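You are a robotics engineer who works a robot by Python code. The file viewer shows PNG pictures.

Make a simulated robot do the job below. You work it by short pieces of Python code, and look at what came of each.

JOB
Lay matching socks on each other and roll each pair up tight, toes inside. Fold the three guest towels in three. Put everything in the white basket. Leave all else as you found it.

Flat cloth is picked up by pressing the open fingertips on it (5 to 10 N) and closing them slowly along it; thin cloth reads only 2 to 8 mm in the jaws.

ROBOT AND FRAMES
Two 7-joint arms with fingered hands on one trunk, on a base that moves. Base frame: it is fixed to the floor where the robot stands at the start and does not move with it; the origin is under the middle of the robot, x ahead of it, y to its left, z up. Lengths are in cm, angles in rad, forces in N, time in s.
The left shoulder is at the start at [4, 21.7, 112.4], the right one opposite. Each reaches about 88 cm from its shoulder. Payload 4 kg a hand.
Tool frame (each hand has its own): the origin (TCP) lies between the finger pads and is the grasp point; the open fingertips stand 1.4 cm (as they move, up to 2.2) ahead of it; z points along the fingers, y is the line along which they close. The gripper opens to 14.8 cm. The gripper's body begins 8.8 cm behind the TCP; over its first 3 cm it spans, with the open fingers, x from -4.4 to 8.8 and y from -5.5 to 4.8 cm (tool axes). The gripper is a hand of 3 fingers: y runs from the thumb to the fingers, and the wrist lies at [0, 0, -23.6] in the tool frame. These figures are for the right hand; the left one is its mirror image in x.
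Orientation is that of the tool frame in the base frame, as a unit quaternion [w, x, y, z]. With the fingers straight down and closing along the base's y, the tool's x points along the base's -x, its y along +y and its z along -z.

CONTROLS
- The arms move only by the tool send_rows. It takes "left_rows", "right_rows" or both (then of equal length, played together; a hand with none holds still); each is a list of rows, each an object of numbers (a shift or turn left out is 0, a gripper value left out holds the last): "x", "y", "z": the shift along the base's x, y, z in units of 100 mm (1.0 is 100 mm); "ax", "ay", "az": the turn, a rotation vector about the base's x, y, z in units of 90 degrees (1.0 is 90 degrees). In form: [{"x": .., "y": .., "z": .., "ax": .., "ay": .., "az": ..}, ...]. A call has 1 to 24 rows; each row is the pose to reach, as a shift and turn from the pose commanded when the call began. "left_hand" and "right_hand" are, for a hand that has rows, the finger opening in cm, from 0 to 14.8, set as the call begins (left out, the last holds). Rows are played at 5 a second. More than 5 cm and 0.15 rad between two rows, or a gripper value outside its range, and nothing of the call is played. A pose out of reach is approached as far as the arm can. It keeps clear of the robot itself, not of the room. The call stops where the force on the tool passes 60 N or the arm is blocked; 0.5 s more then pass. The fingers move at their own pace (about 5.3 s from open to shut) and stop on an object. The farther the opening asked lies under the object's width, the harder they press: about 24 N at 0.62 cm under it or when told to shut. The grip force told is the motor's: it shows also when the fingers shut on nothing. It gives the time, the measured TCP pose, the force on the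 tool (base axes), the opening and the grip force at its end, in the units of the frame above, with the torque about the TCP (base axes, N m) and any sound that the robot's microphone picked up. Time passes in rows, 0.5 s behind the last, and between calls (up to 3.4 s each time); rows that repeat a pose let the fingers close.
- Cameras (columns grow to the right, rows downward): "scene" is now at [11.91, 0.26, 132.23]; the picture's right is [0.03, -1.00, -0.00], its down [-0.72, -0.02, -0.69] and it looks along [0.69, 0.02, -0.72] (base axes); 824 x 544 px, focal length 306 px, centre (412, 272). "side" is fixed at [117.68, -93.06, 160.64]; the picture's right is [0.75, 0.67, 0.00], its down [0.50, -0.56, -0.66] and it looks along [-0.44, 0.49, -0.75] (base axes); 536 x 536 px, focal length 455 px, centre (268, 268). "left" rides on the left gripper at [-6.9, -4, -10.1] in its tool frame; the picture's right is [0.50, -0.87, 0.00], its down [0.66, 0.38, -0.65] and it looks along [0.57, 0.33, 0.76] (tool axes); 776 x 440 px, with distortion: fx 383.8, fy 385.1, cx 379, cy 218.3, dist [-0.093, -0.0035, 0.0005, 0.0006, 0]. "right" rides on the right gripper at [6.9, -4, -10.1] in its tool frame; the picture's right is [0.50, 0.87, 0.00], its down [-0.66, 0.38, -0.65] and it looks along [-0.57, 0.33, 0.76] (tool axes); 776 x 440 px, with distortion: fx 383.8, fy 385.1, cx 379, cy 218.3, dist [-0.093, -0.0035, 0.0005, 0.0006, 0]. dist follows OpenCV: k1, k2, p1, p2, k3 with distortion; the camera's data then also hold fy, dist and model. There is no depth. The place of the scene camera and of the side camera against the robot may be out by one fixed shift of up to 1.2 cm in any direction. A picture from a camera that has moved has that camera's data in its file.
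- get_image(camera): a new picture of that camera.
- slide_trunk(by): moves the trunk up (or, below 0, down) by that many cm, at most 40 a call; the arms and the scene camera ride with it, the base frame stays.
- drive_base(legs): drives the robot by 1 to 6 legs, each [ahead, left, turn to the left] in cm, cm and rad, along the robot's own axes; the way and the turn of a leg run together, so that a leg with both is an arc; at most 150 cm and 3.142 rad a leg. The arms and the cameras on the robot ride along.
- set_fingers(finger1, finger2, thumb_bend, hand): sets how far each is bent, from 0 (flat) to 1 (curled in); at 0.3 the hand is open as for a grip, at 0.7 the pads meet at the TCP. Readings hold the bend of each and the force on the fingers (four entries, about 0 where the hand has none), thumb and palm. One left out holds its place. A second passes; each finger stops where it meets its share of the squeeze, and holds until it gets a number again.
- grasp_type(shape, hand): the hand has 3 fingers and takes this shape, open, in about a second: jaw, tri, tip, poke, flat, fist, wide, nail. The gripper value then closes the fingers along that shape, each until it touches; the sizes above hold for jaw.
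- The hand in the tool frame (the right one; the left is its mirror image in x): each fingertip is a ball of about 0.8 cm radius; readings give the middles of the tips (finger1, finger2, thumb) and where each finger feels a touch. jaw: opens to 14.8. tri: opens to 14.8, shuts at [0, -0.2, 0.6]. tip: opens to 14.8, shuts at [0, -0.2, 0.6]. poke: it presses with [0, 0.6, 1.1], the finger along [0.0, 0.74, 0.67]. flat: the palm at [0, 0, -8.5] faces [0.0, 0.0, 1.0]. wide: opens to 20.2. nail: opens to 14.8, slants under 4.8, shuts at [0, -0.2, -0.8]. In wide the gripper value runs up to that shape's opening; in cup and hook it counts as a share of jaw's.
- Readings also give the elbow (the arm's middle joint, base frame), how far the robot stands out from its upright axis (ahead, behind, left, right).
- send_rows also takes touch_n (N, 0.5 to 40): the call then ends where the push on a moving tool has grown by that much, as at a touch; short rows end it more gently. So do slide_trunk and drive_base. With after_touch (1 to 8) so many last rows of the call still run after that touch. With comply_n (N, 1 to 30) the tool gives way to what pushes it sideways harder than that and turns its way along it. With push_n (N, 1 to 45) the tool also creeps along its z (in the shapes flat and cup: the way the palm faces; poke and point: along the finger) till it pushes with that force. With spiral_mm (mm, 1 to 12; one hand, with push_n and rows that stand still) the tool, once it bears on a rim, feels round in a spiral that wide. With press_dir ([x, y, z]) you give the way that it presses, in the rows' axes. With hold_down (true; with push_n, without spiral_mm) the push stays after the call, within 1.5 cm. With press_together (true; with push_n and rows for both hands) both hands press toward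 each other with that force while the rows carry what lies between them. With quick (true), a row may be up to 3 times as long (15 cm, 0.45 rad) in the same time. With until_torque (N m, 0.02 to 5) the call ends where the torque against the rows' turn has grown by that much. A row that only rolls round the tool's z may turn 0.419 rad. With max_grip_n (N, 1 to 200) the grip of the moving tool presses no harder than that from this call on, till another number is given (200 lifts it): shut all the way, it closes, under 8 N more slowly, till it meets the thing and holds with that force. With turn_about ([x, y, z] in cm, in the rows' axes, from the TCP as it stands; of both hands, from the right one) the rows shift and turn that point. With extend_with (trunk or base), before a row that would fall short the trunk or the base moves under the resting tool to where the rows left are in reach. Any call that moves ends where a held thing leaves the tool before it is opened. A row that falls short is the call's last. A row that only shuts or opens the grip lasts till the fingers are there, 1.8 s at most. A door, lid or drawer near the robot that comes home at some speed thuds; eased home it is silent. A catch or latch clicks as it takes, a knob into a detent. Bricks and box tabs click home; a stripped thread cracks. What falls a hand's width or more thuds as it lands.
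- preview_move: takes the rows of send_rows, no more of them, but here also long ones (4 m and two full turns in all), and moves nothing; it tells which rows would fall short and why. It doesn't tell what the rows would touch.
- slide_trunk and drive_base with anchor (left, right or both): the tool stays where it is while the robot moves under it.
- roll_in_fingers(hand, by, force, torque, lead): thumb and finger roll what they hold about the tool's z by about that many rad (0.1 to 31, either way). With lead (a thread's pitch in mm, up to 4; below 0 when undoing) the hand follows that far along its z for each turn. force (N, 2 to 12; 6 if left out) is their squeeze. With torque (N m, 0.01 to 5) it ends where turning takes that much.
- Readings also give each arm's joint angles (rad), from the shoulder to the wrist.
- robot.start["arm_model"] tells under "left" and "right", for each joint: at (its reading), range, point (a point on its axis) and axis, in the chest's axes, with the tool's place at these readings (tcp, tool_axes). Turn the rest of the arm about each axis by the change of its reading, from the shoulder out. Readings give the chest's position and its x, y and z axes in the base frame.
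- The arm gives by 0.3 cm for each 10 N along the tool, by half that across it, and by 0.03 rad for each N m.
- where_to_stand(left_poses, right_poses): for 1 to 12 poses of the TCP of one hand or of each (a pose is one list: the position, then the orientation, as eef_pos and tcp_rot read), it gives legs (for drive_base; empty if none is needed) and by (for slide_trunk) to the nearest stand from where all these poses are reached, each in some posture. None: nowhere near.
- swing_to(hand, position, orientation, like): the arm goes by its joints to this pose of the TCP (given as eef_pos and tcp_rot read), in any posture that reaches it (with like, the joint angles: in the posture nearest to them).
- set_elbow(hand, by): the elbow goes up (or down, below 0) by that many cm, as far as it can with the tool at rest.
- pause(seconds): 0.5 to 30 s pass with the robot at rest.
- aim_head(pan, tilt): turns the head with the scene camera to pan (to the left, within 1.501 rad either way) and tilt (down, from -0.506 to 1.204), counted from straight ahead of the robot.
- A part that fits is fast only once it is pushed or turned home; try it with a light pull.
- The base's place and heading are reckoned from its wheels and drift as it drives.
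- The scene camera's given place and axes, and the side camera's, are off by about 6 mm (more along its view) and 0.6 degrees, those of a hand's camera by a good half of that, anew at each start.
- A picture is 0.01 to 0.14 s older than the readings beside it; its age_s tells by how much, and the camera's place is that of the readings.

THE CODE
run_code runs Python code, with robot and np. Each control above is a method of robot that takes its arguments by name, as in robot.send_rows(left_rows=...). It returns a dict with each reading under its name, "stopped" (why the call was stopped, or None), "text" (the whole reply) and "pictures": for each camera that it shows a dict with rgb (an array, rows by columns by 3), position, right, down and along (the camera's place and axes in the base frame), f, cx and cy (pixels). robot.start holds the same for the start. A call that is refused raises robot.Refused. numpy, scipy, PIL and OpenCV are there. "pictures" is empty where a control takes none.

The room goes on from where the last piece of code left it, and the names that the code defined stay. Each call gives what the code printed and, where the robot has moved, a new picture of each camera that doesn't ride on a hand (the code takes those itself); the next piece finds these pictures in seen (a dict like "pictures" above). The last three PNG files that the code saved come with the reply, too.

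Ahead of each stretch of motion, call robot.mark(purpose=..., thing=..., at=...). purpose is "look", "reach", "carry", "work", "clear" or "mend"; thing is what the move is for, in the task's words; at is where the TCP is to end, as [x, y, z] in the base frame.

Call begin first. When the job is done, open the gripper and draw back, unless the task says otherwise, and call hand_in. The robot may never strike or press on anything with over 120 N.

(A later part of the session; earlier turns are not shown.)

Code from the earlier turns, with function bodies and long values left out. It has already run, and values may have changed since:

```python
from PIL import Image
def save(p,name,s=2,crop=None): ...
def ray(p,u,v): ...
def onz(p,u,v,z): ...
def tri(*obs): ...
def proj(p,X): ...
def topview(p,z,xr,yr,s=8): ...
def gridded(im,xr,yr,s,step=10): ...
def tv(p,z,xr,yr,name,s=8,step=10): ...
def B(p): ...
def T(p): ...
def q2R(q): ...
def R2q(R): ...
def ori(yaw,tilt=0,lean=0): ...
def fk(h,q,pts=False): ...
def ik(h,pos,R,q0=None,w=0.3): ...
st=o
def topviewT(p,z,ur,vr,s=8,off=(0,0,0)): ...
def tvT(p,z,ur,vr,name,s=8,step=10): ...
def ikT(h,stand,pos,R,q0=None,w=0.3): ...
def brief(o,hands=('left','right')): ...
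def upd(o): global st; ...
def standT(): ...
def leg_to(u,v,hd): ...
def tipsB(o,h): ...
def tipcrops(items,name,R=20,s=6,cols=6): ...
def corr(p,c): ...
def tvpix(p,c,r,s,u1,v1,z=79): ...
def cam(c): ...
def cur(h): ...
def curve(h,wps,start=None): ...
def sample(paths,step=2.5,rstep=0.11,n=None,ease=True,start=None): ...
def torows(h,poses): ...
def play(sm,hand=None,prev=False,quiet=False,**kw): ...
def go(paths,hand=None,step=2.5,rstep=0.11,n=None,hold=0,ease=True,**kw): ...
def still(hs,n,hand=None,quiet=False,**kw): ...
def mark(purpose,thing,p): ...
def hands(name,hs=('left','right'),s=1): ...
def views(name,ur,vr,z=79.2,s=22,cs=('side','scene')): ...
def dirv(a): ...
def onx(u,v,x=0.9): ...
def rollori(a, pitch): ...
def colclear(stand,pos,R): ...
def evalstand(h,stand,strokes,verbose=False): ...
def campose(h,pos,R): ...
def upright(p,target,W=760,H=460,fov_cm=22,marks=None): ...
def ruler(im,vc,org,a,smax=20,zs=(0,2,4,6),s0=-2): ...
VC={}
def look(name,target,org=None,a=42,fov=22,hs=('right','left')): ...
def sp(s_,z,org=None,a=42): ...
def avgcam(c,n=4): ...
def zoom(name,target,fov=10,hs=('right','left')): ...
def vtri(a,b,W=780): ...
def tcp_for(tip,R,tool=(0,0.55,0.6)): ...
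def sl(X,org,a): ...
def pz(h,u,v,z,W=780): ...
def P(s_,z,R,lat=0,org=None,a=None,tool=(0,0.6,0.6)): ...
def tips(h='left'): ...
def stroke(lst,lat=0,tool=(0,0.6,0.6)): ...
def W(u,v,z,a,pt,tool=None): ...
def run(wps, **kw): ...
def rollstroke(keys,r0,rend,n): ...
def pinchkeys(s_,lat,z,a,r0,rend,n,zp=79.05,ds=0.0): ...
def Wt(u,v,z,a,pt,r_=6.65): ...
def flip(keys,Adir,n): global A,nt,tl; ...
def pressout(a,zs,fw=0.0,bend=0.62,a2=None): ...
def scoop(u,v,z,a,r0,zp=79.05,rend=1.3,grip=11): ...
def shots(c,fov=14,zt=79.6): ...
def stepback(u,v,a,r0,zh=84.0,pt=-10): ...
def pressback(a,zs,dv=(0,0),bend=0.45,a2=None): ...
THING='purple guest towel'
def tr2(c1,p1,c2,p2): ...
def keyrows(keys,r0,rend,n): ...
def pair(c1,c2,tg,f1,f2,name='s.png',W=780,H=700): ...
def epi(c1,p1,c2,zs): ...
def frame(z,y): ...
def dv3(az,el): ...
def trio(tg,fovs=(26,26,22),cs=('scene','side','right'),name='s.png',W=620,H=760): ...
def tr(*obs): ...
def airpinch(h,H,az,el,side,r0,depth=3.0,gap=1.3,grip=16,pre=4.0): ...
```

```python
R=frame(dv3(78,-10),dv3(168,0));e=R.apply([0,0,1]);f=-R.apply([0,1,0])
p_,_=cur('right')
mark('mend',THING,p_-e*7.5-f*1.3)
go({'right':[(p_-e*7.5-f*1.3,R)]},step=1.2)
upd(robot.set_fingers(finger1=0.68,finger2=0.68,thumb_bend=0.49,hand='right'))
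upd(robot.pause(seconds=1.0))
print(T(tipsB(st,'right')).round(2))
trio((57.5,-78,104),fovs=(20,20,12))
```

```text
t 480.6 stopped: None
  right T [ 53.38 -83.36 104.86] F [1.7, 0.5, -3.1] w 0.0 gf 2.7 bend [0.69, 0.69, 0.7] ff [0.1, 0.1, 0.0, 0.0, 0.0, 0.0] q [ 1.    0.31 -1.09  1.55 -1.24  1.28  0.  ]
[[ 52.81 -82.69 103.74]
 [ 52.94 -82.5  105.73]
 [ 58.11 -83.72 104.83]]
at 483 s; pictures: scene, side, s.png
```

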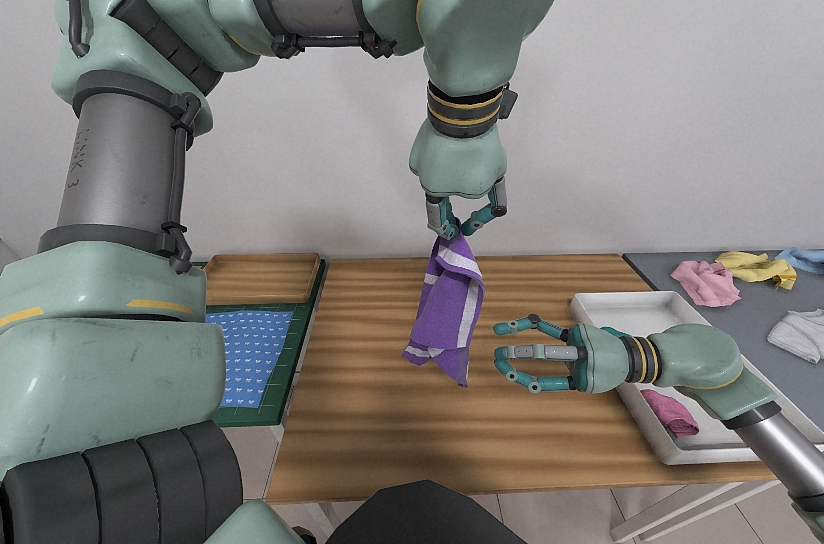

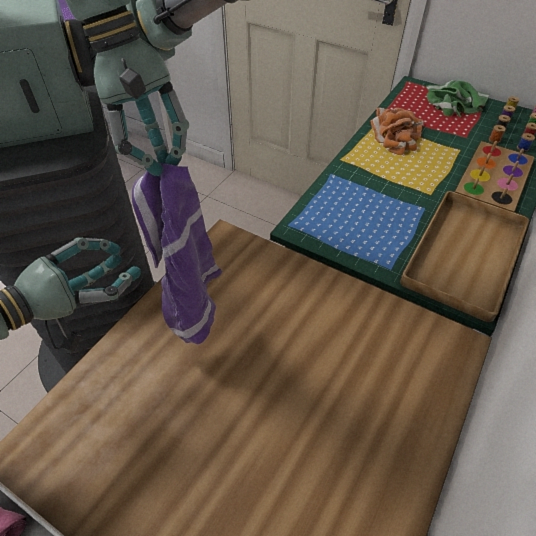

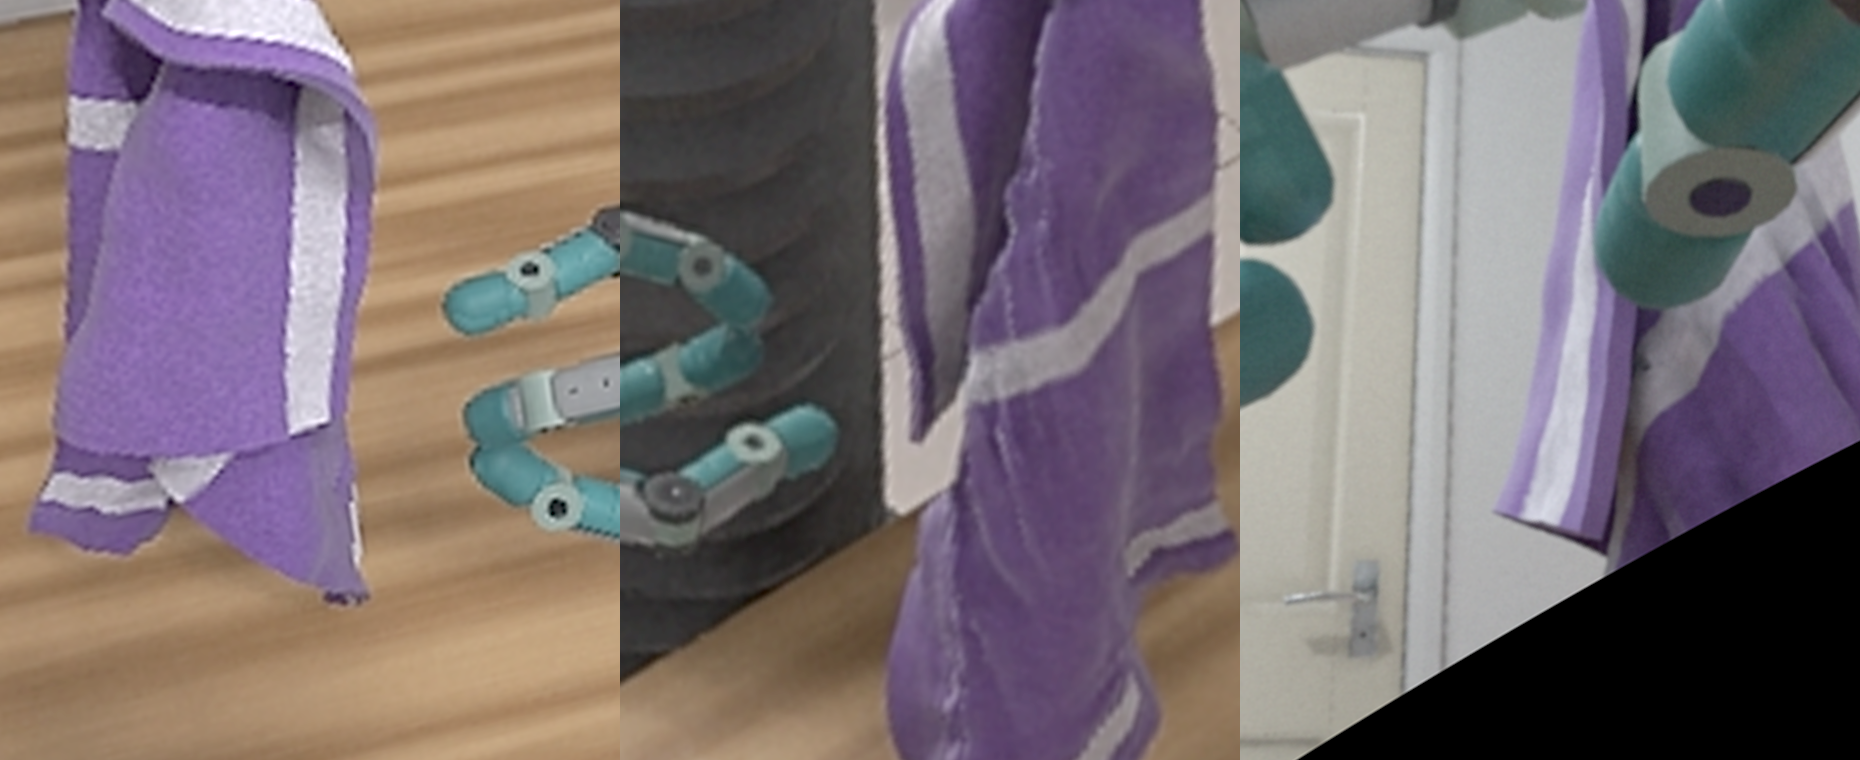

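```python
print('C1',tr(('scene',345,420),('side',298,440),('right',254,513)))
print('C1 side/scene',tr(('scene',345,420),('side',298,440)))
print('thumb',tr(('scene',472,307),('side',190,432)))
print('stripe in',tr(('scene',290,433),('right',330,533)))
print('bulk stripe',tr(('side',348,385),('right',398,400)))
print('hem up',tr(('scene',356,300),('right',305,340)))
```

```text
C1 (array([ 57.03, -78.76, 101.5 ]), array([0.52, 0.53, 0.66]))
C1 side/scene (array([ 57.51, -78.91, 101.67]), array([0.32, 0.32]))
thumb (array([ 57.88, -83.35, 105.42]), array([0.24, 0.24]))
stripe in (array([ 57.91, -77.41, 101.07]), array([0.09, 0.09]))
bulk stripe (array([ 59.03, -77.41, 104.06]), array([0.44, 0.44]))
hem up (array([ 57.97, -79.59, 105.17]), array([1.11, 1.11]))
at 483 s; pictures: none, as the robot has not moved
```

```python
H=np.array([57.6,-79.2,103.9]);R=frame(dv3(75,-10),dv3(165,0));e=R.apply([0,0,1]);f=-R.apply([0,1,0])
tcp=lambda s_,n_: H+e*(s_-0.6)+f*(n_-4.8)
mark('reach',THING,tcp(3.6,2.0))
go({'right':[(tcp(-2.5,2.1),R),(tcp(3.6,2.0),R)]},step=0.8)
trio((58,-77,104),fovs=(20,20,12))
```

```text
t 485.9 stopped: None
  right T [ 55.67 -75.65 103.39] F [1.8, 0.1, -3.4] w 3.88 gf 0.0 bend [0.68, 0.68, 0.49] ff [0.0, 0.0, 0.0, 0.0, 0.0, 0.0] q [ 0.97  0.19 -1.15  1.6  -1.34  1.05  0.2 ]
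at 487 s; pictures: scene, side, s.png
```

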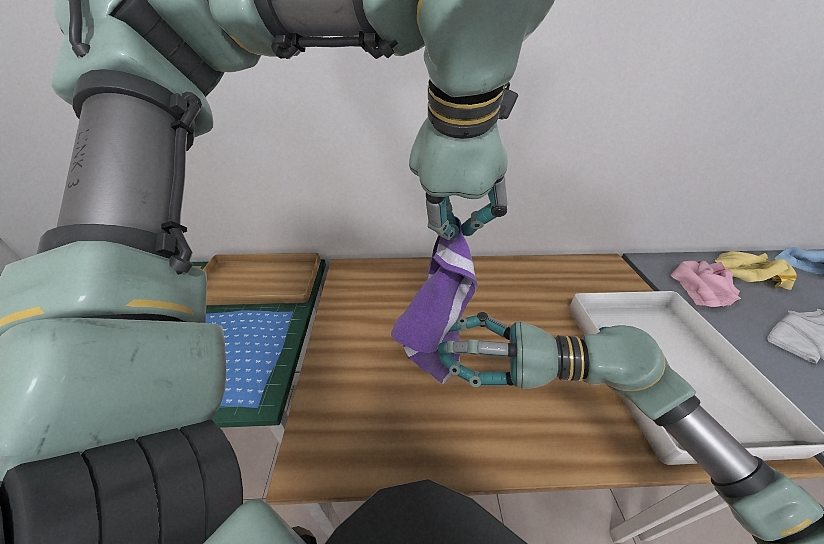

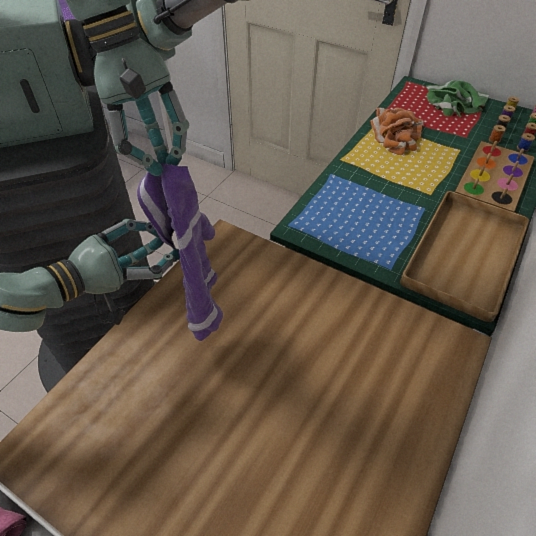

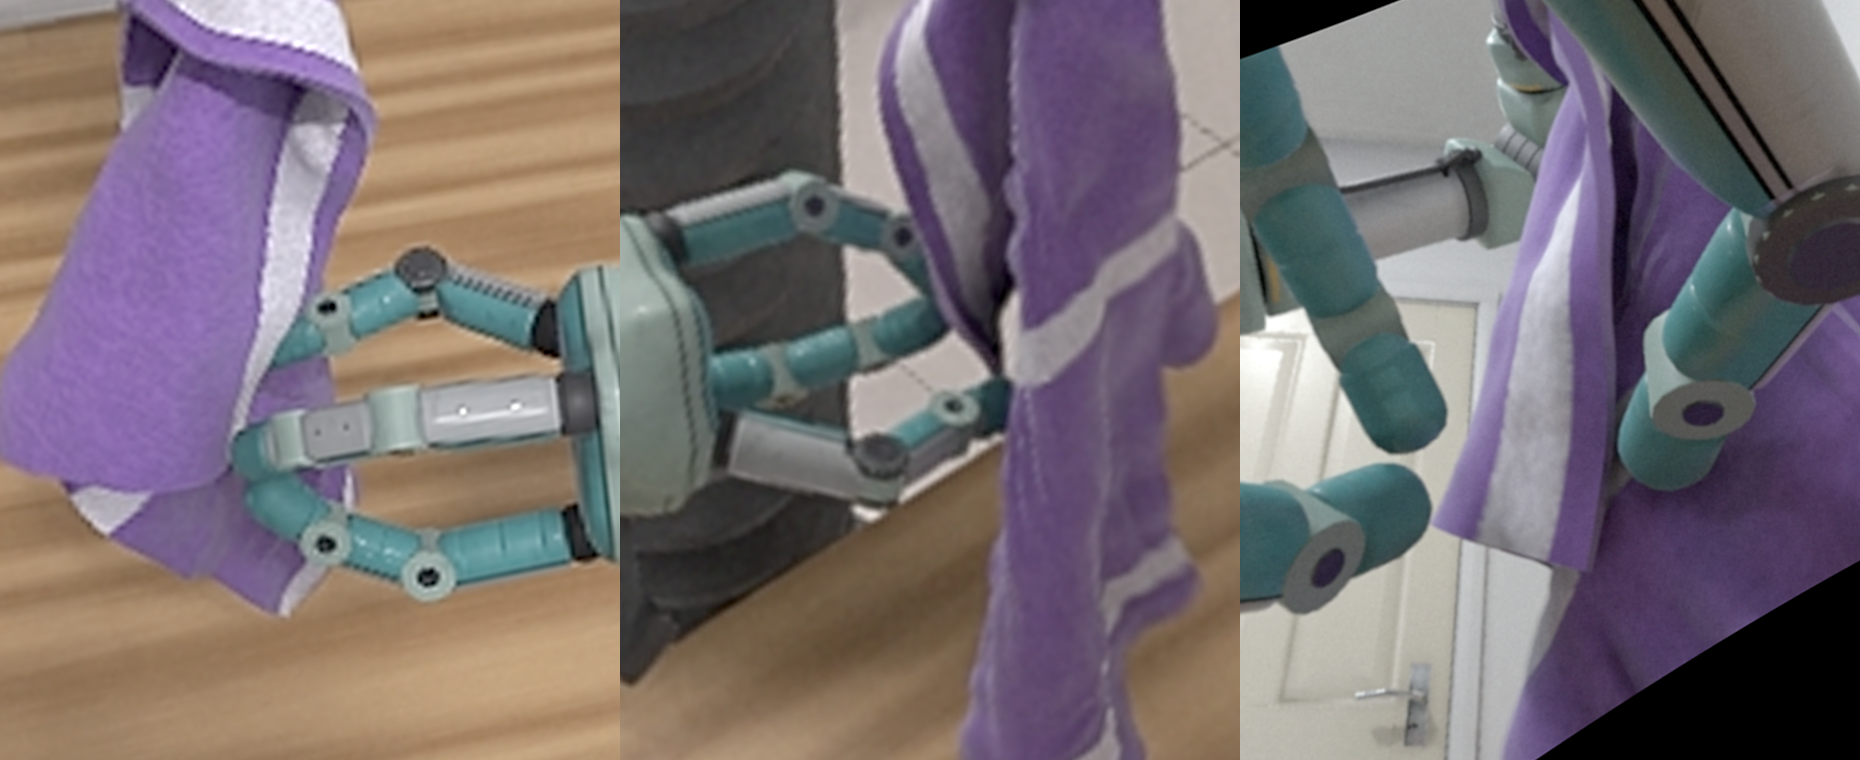

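```python
p_,_=cur('right');pp=p_-e*8.0+[0,0,5.5]
mark('mend',THING,pp)
go({'right':[(p_-e*4.5+[0,0,0.5],R),(pp,R)]},step=1.1)
upd(robot.pause(seconds=1.0))
print(T(tipsB(st,'right')).round(2))
trio((58,-78,109),fovs=(20,20,16))
```

```text
t 489.7 stopped: None
  right T [ 53.63 -83.19 110.31] F [2.2, 0.4, -3.9] w 3.88 gf 0.1 bend [0.68, 0.68, 0.49] ff [0.1, 0.0, 0.0, 0.0, 0.0, 0.0] q [ 1.07  0.33 -1.06  1.65 -1.24  1.19  0.2 ]
[[ 53.09 -82.53 109.2 ]
 [ 53.23 -82.34 111.19]
 [ 58.33 -83.82 110.3 ]]
at 491 s; pictures: scene, side, s.png
```

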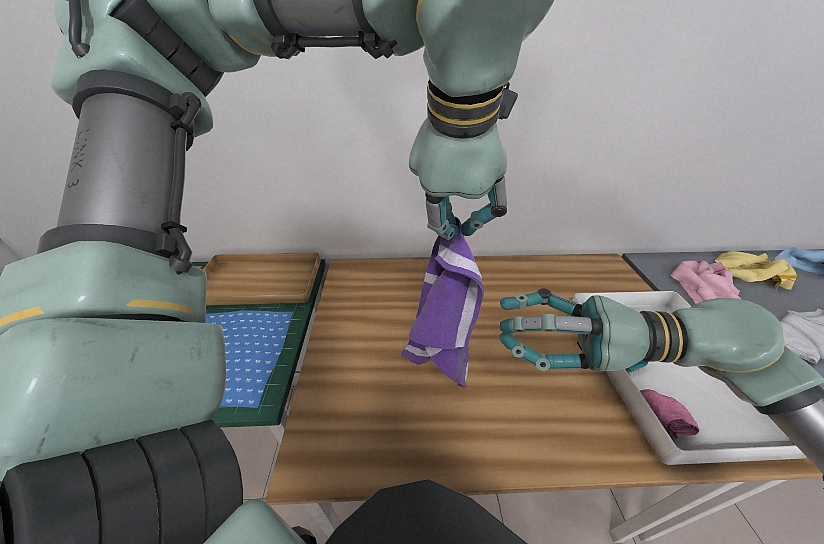

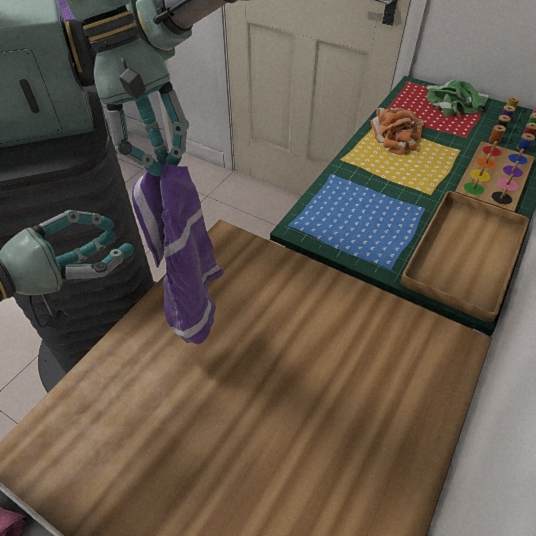

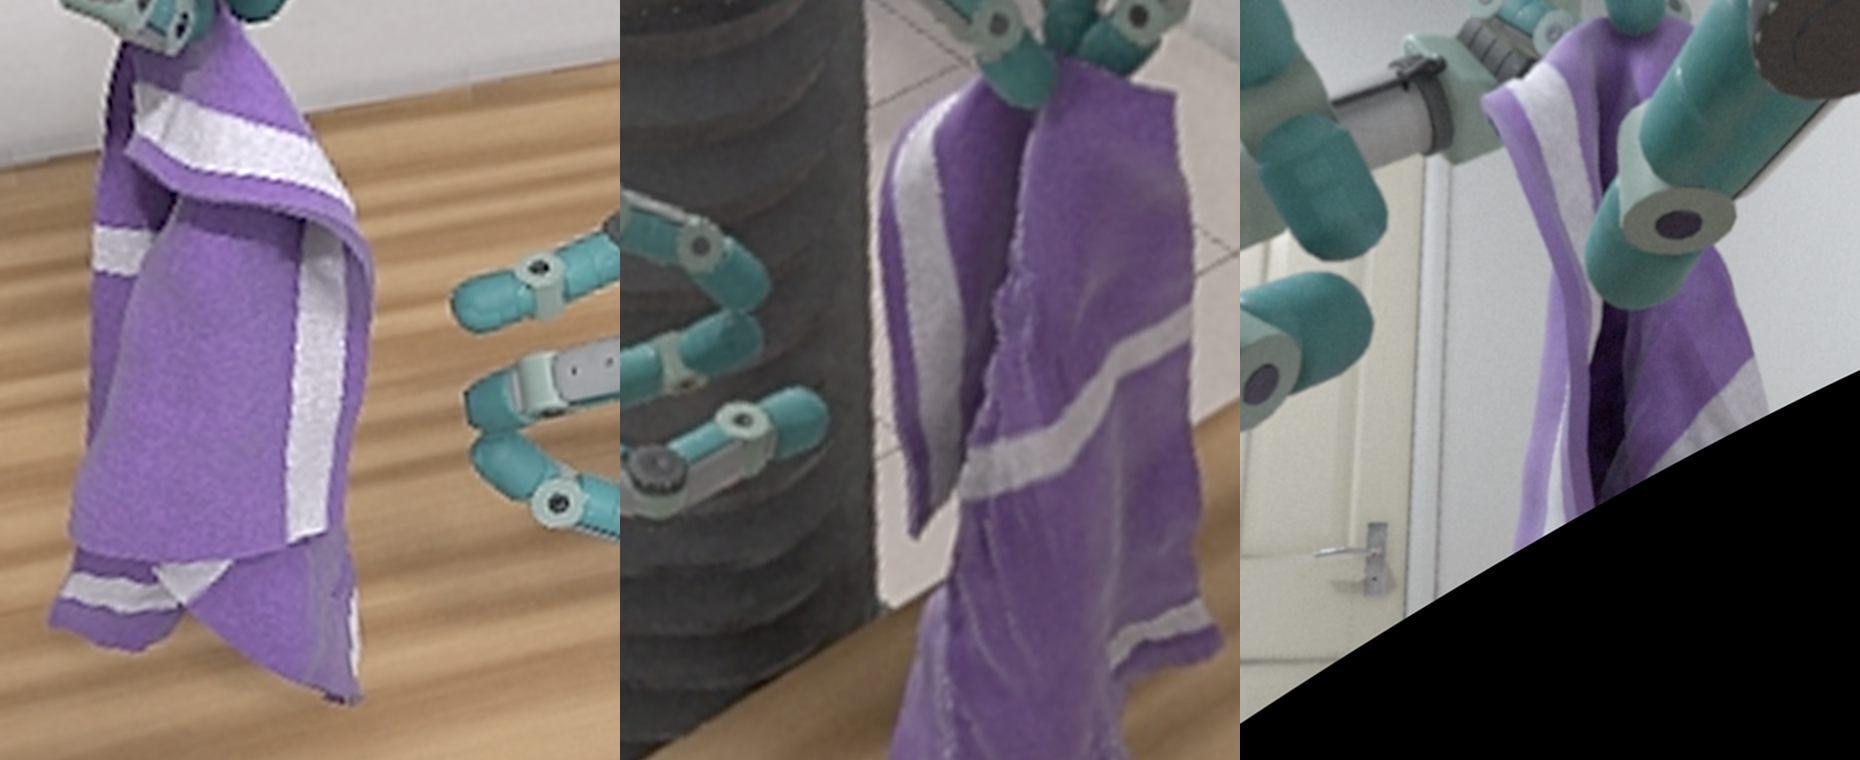

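```python
def curvetri(c1,pts,c2,cv,zr=(78,135)):
    cv=np.array(cv,float);t=np.linspace(0,len(cv)-1,300);C=np.c_[np.interp(t,range(len(cv)),cv[:,0]),np.interp(t,range(len(cv)),cv[:,1])]
    out=[]
    for p in pts:
        v=VC[c1];d=v['along']+v['right']*(p[0]-v['cx'])/v['f']+v['down']*(p[1]-v['cy'])/v['f']
        X=v['position']+np.linspace(5,140,4000)[:,None]*d;X=X[(X[:,2]>zr[0])&(X[:,2]<zr[1])]
        uv=proj(VC[c2],X);D=np.linalg.norm(uv[:,None]-C[None],axis=2).min(1);D[~np.isfinite(D)]=1e9;i=D.argmin()
        out.append((T(X[i]).round(1).tolist(),round(float(D[i]),1)))
    return out
hem_s=[(262,200),(263,260),(272,350),(283,440),(295,535)]
hem_sc=[(330,215),(362,235),(374,280),(370,330),(357,400),(346,480),(343,527)]
hem_r=[(245,105),(275,170),(310,270),(300,370),(285,470),(272,552)]
print('hem side/scene',curvetri('side',hem_s,'scene',hem_sc))
print('hem side/right',curvetri('side',hem_s,'right',hem_r))
print('hem right/scene',curvetri('right',hem_r[1:],'scene',hem_sc))
print('bulk',curvetri('side',[(400,200),(380,290),(368,380),(345,455),(338,500)],'right',[(405,100),(395,250),(387,310),(385,380),(378,440),(360,500)]))
```

```text
hem side/scene [([56.8, -78.9, 116.1], 0.4), ([57.7, -79.6, 114.7], 0.4), ([59.0, -80.3, 112.4], 0.5), ([60.1, -80.8, 109.7], 0.4), ([60.3, -80.5, 105.3], 0.1)]
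hem side/right [([56.4, -78.6, 115.7], 0.5), ([57.0, -79.0, 114.0], 0.4), ([57.7, -79.3, 110.8], 0.7), ([57.2, -78.5, 105.9], 0.5), ([58.8, -79.3, 103.2], 109.7)]
hem right/scene [([56.8, -79.6, 113.9], 0.3), ([57.6, -79.9, 111.3], 0.4), ([57.5, -79.5, 108.9], 0.4), ([57.2, -79.2, 106.6], 0.8), ([56.9, -78.9, 104.7], 0.3)]
bulk [([61.1, -77.2, 118.0], 0.7), ([60.7, -77.5, 114.4], 0.1), ([60.2, -77.5, 110.3], 0.4), ([59.6, -77.8, 106.7], 0.1), ([60.0, -78.4, 105.3], 42.3)]
at 491 s; pictures: none, as the robot has not moved
```

```python
thp=lambda u,v,z: (tcp_for((u,v,z),R,(0,-4.8,0.6)),R)
wps=[thp(58.6,-82,113.3),thp(59.0,-77.9,113.3),thp(58.7,-77.0,110),thp(58.2,-76.2,106.5),thp(58.0,-75.9,104.0)]
r=go({'right':wps},step=0.9,prev=True)
if 'every row is in reach' in r['text']:
    mark('reach',THING,wps[-1][0])
    go({'right':wps},step=0.9)
    trio((58,-77,104),fovs=(20,20,12))
```

```text
21 rows; every row is in reach
right fingertips at the last pose, as now bent (base frame): [[65.5, -63.8, 103.0], [65.5, -63.5, 105.0], [70.8, -64.1, 104.0]]
t 495.5 stopped: None
  right T [ 53.23 -75.2  104.12] F [2.0, 0.2, -2.8] w 3.88 gf 0.0 bend [0.68, 0.68, 0.49] ff [0.0, 0.1, 0.0, 0.0, 0.0, 0.0] q [ 0.96  0.24 -1.16  1.73 -1.38  0.99  0.31]
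at 496 s; pictures: scene, side, s.png
```

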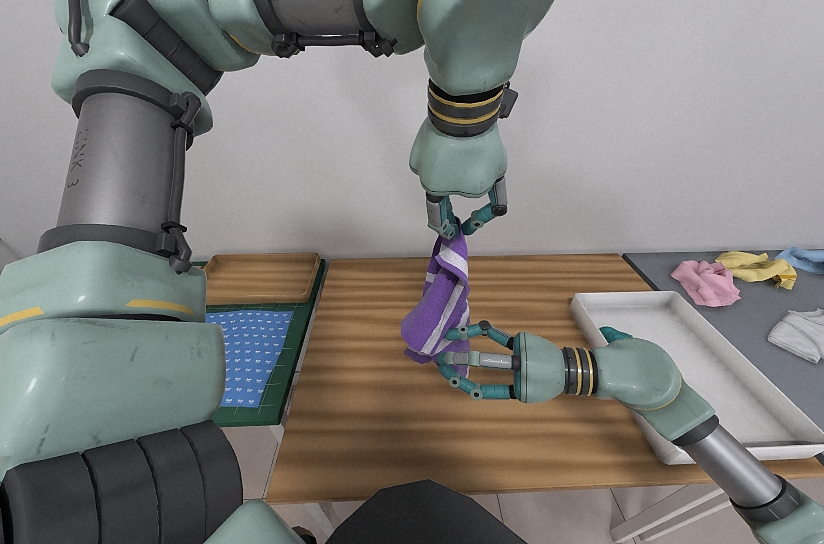

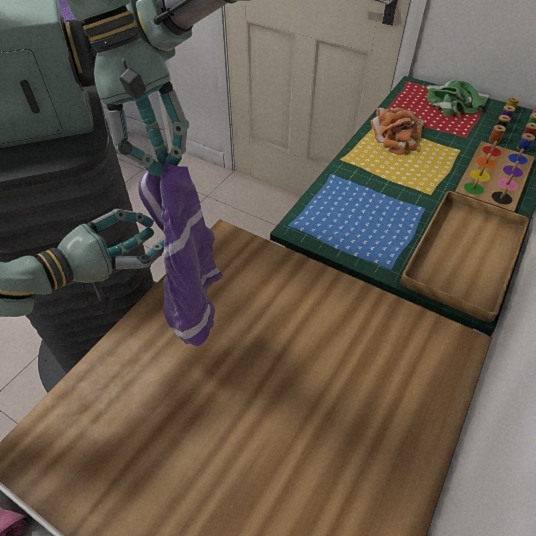

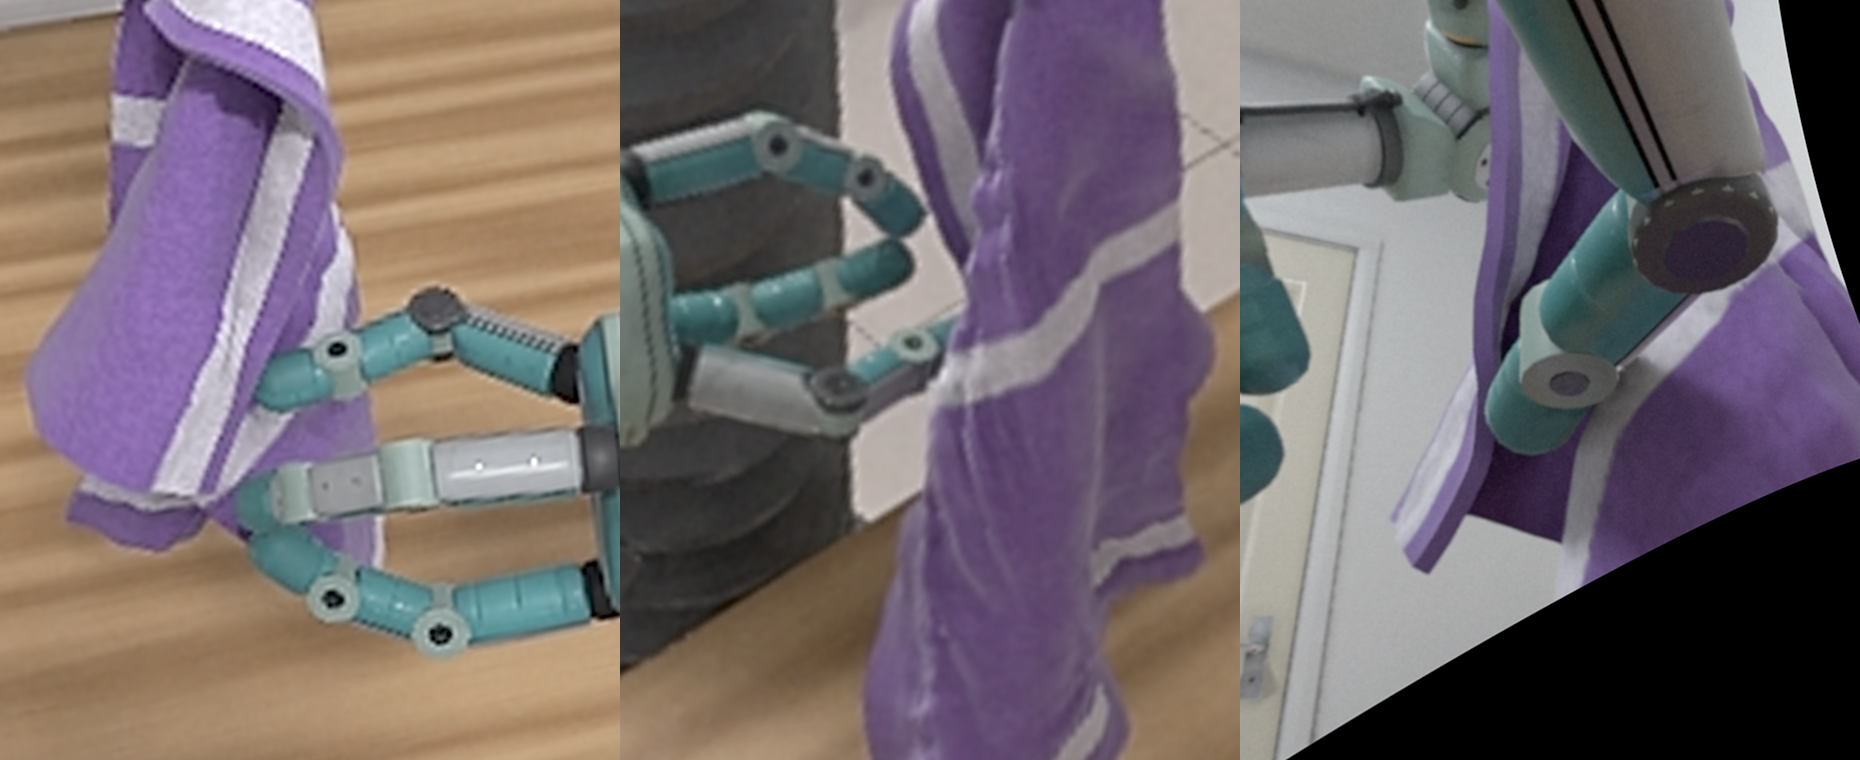

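```python
wps=[thp(59.7,-76.3,103.4)]
mark('reach',THING,wps[-1][0])
go({'right':wps},n=3)
trio((58,-77,104),fovs=(20,20,12))
```

```text
t 497.3 stopped: None
  right T [ 54.87 -75.63 103.48] F [2.0, 0.2, -3.2] w 3.88 gf 0.0 bend [0.68, 0.68, 0.49] ff [0.0, 0.0, 0.0, 0.0, 0.0, 0.1] q [ 0.96  0.21 -1.16  1.64 -1.35  1.04  0.22]
at 498 s; pictures: scene, side, s.png
```

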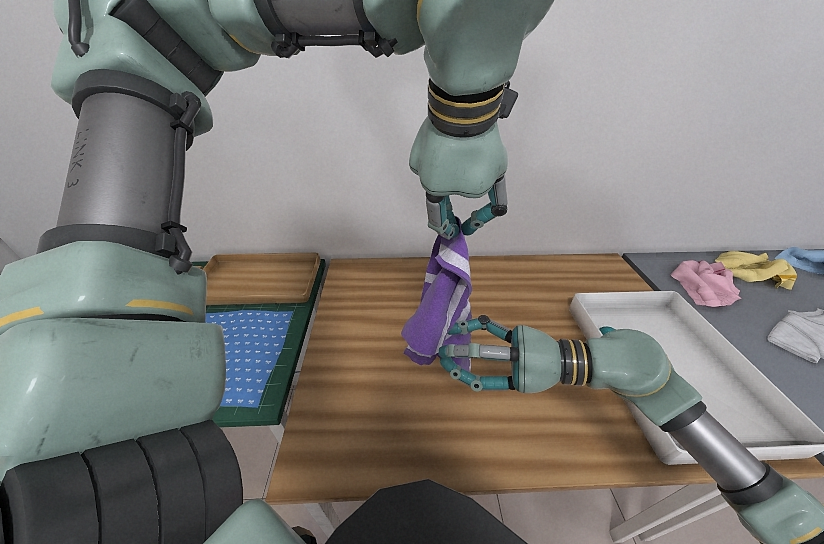

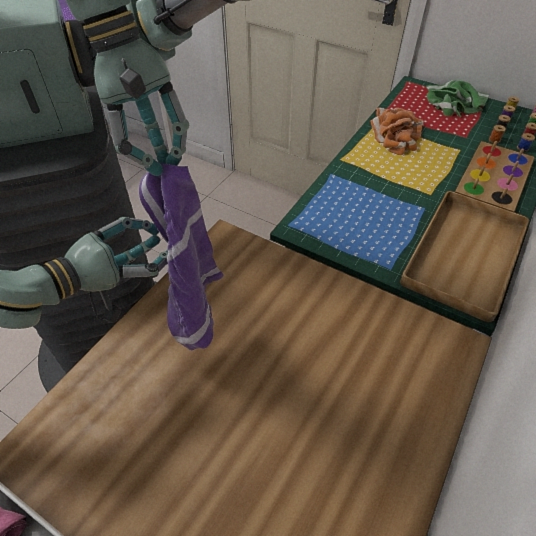

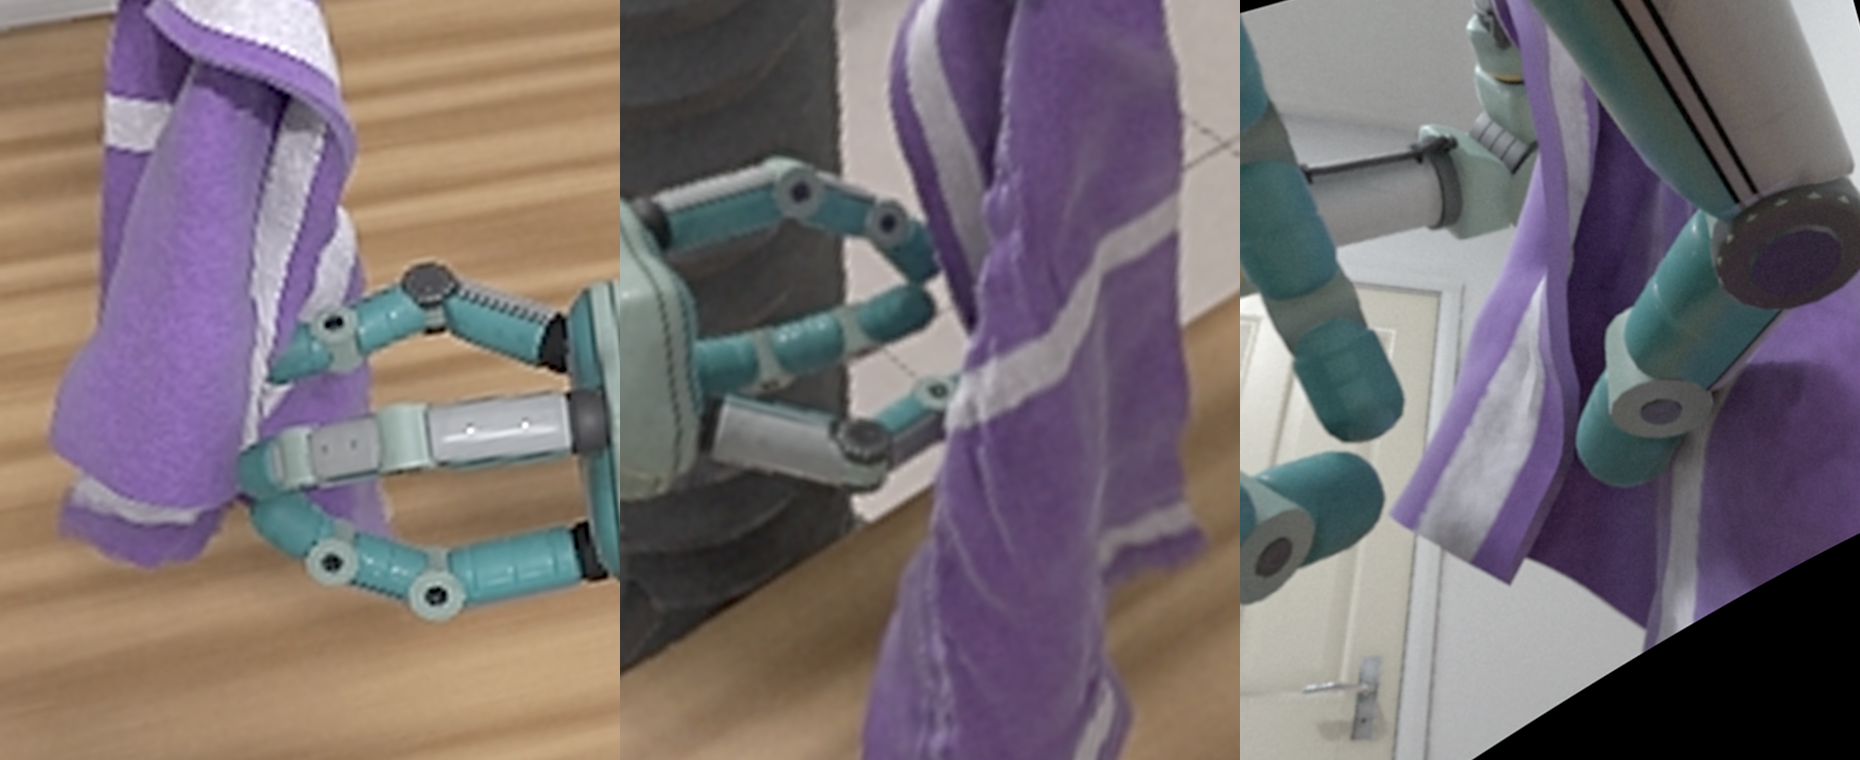

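```python
H=np.array([57.1,-79.0,103.7])
tcp=lambda s_,n_: (H+e*(s_-0.6)+f*(n_-4.8)+np.array([0,0,-e[2]*s_]),R)
mark('mend',THING,tcp(-0.6,3.5)[0])
go({'right':[tcp(3.2,3.5),tcp(-0.6,3.5)]},step=0.9)
trio((58,-78,104),fovs=(20,20,12))
```

```text
t 500.3 stopped: None
  right T [ 55.54 -79.84 103.79] F [2.5, 0.7, -3.6] w 3.88 gf 0.1 bend [0.68, 0.68, 0.49] ff [0.0, 0.0, 0.0, 0.0, 0.0, 0.0] q [ 0.98  0.24 -1.12  1.55 -1.28  1.15  0.09]
at 501 s; pictures: scene, side, s.png
```

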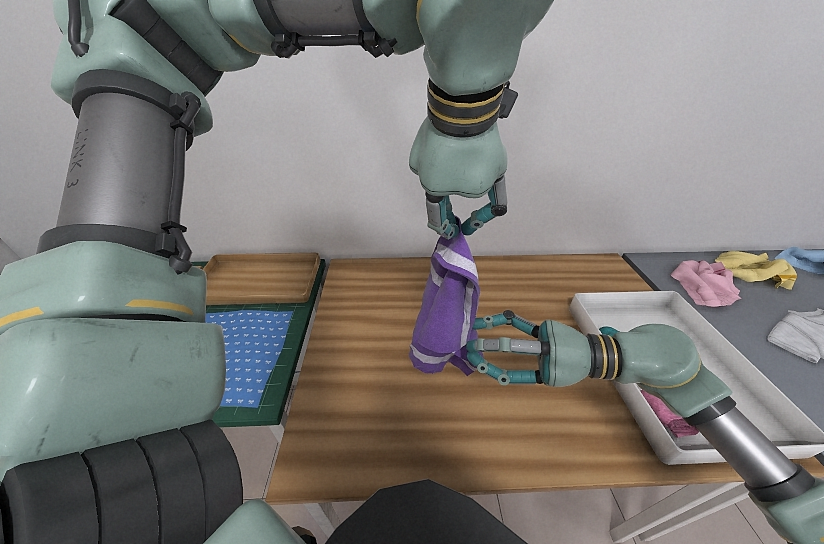

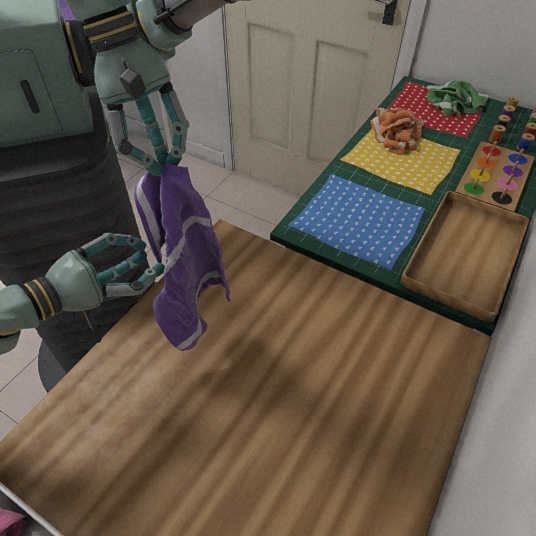

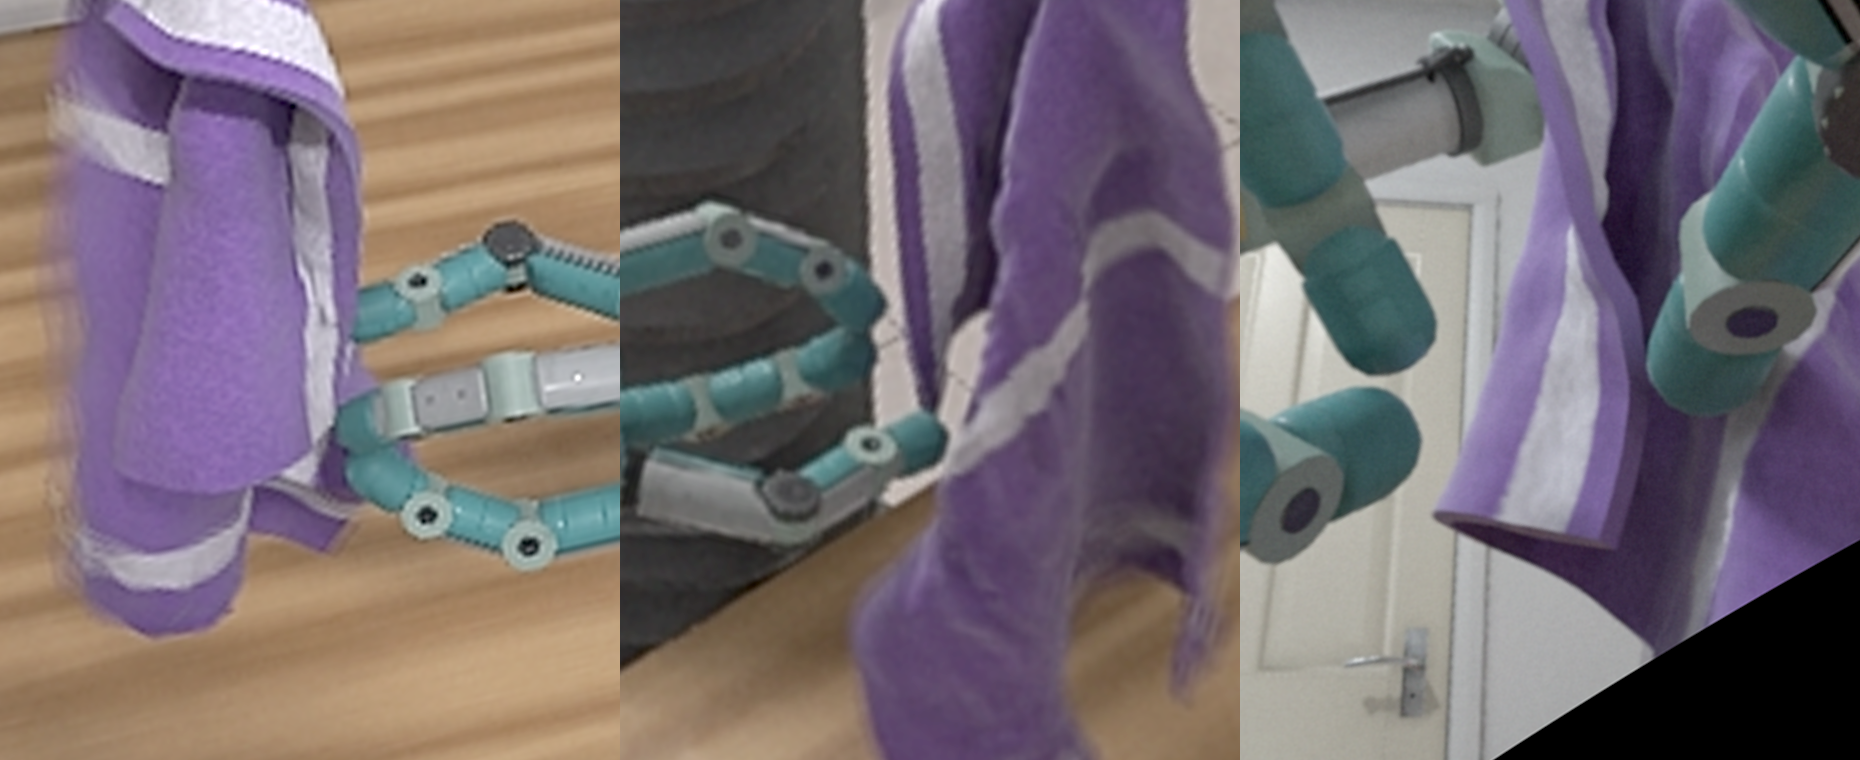

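```python
trio((59,-78,102),fovs=(28,34,12))
print(T(tipsB(st,'right')).round(2))
```

```text
[[ 55.01 -79.17 102.68]
 [ 55.14 -78.98 104.68]
 [ 60.24 -80.47 103.81]]
at 505 s; pictures: s.png
```

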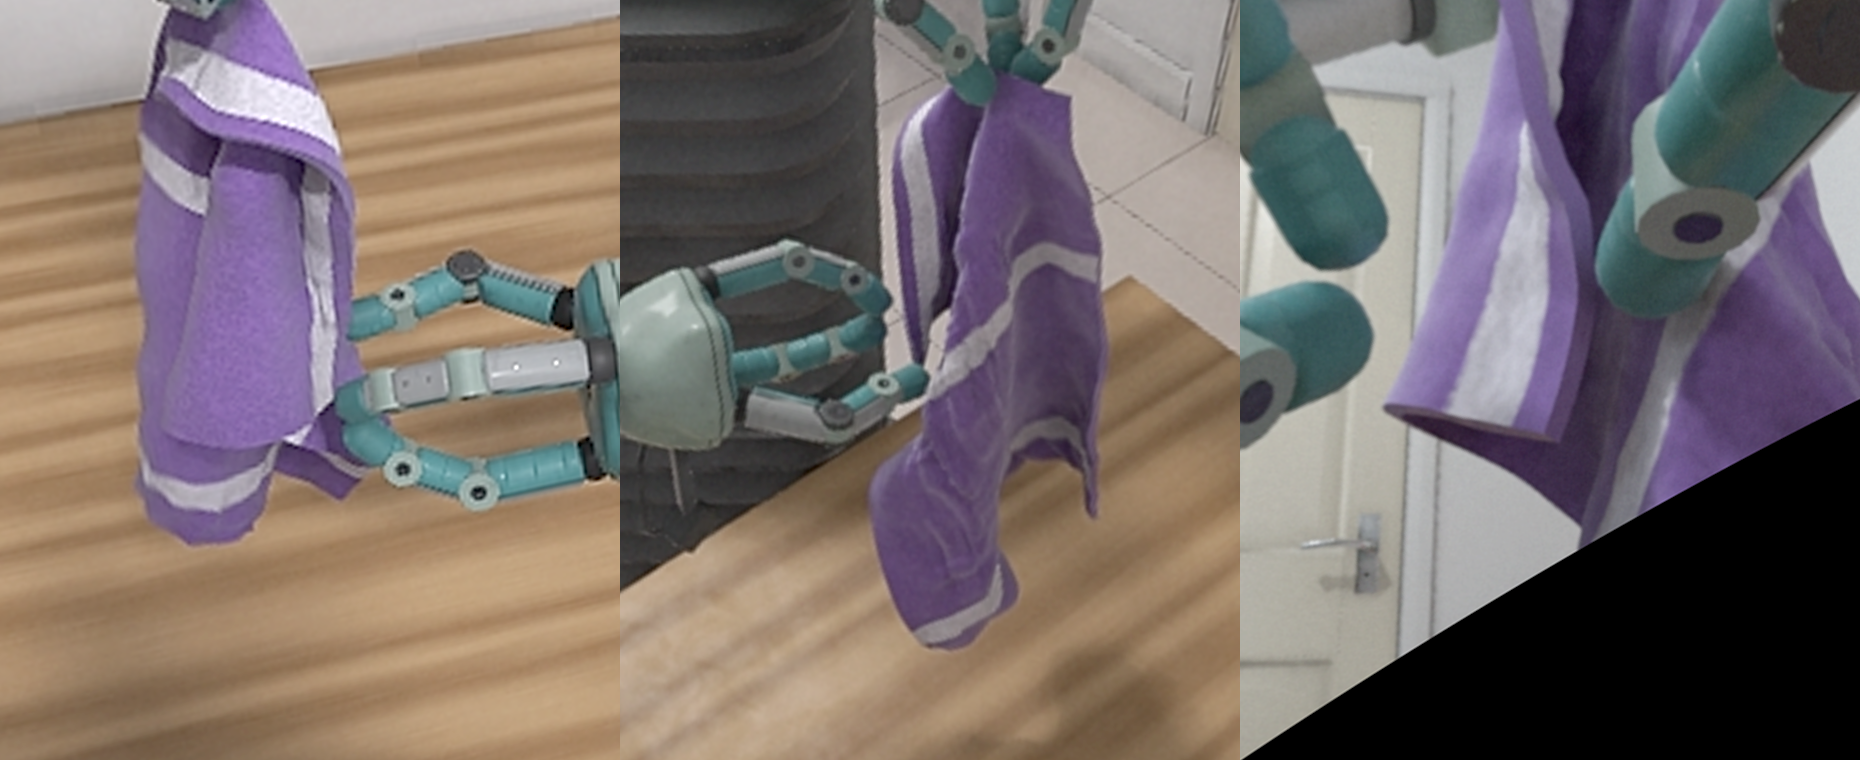

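```python
print('C4',tr(('scene',347,498),('side',475,518)))
print('C4 stripe end',tr(('scene',365,470),('side',468,470)))
print('C3?',tr(('scene',200,543),('side',330,648)))
print('C1',tr(('side',300,362),('right',315,441)))
print('hem at thumb',tr(('scene',349,330),('right',350,260)))
trio((66,-79,95),fovs=(24,28,30))
save(avgcam('left'),'l.png')
```

```text
C4 (array([ 63.36, -76.02,  90.76]), array([5.57, 5.57]))
C4 stripe end (array([ 62.43, -76.41,  94.7 ]), array([5.77, 5.77]))
C3? (array([ 63.65, -75.87,  80.29]), array([3.5, 3.5]))
C1 (array([ 58.39, -77.62, 101.45]), array([0.96, 0.96]))
hem at thumb (array([ 59.52, -79.91, 103.9 ]), array([0.21, 0.21]))
at 505 s; pictures: s.png, l.png
```

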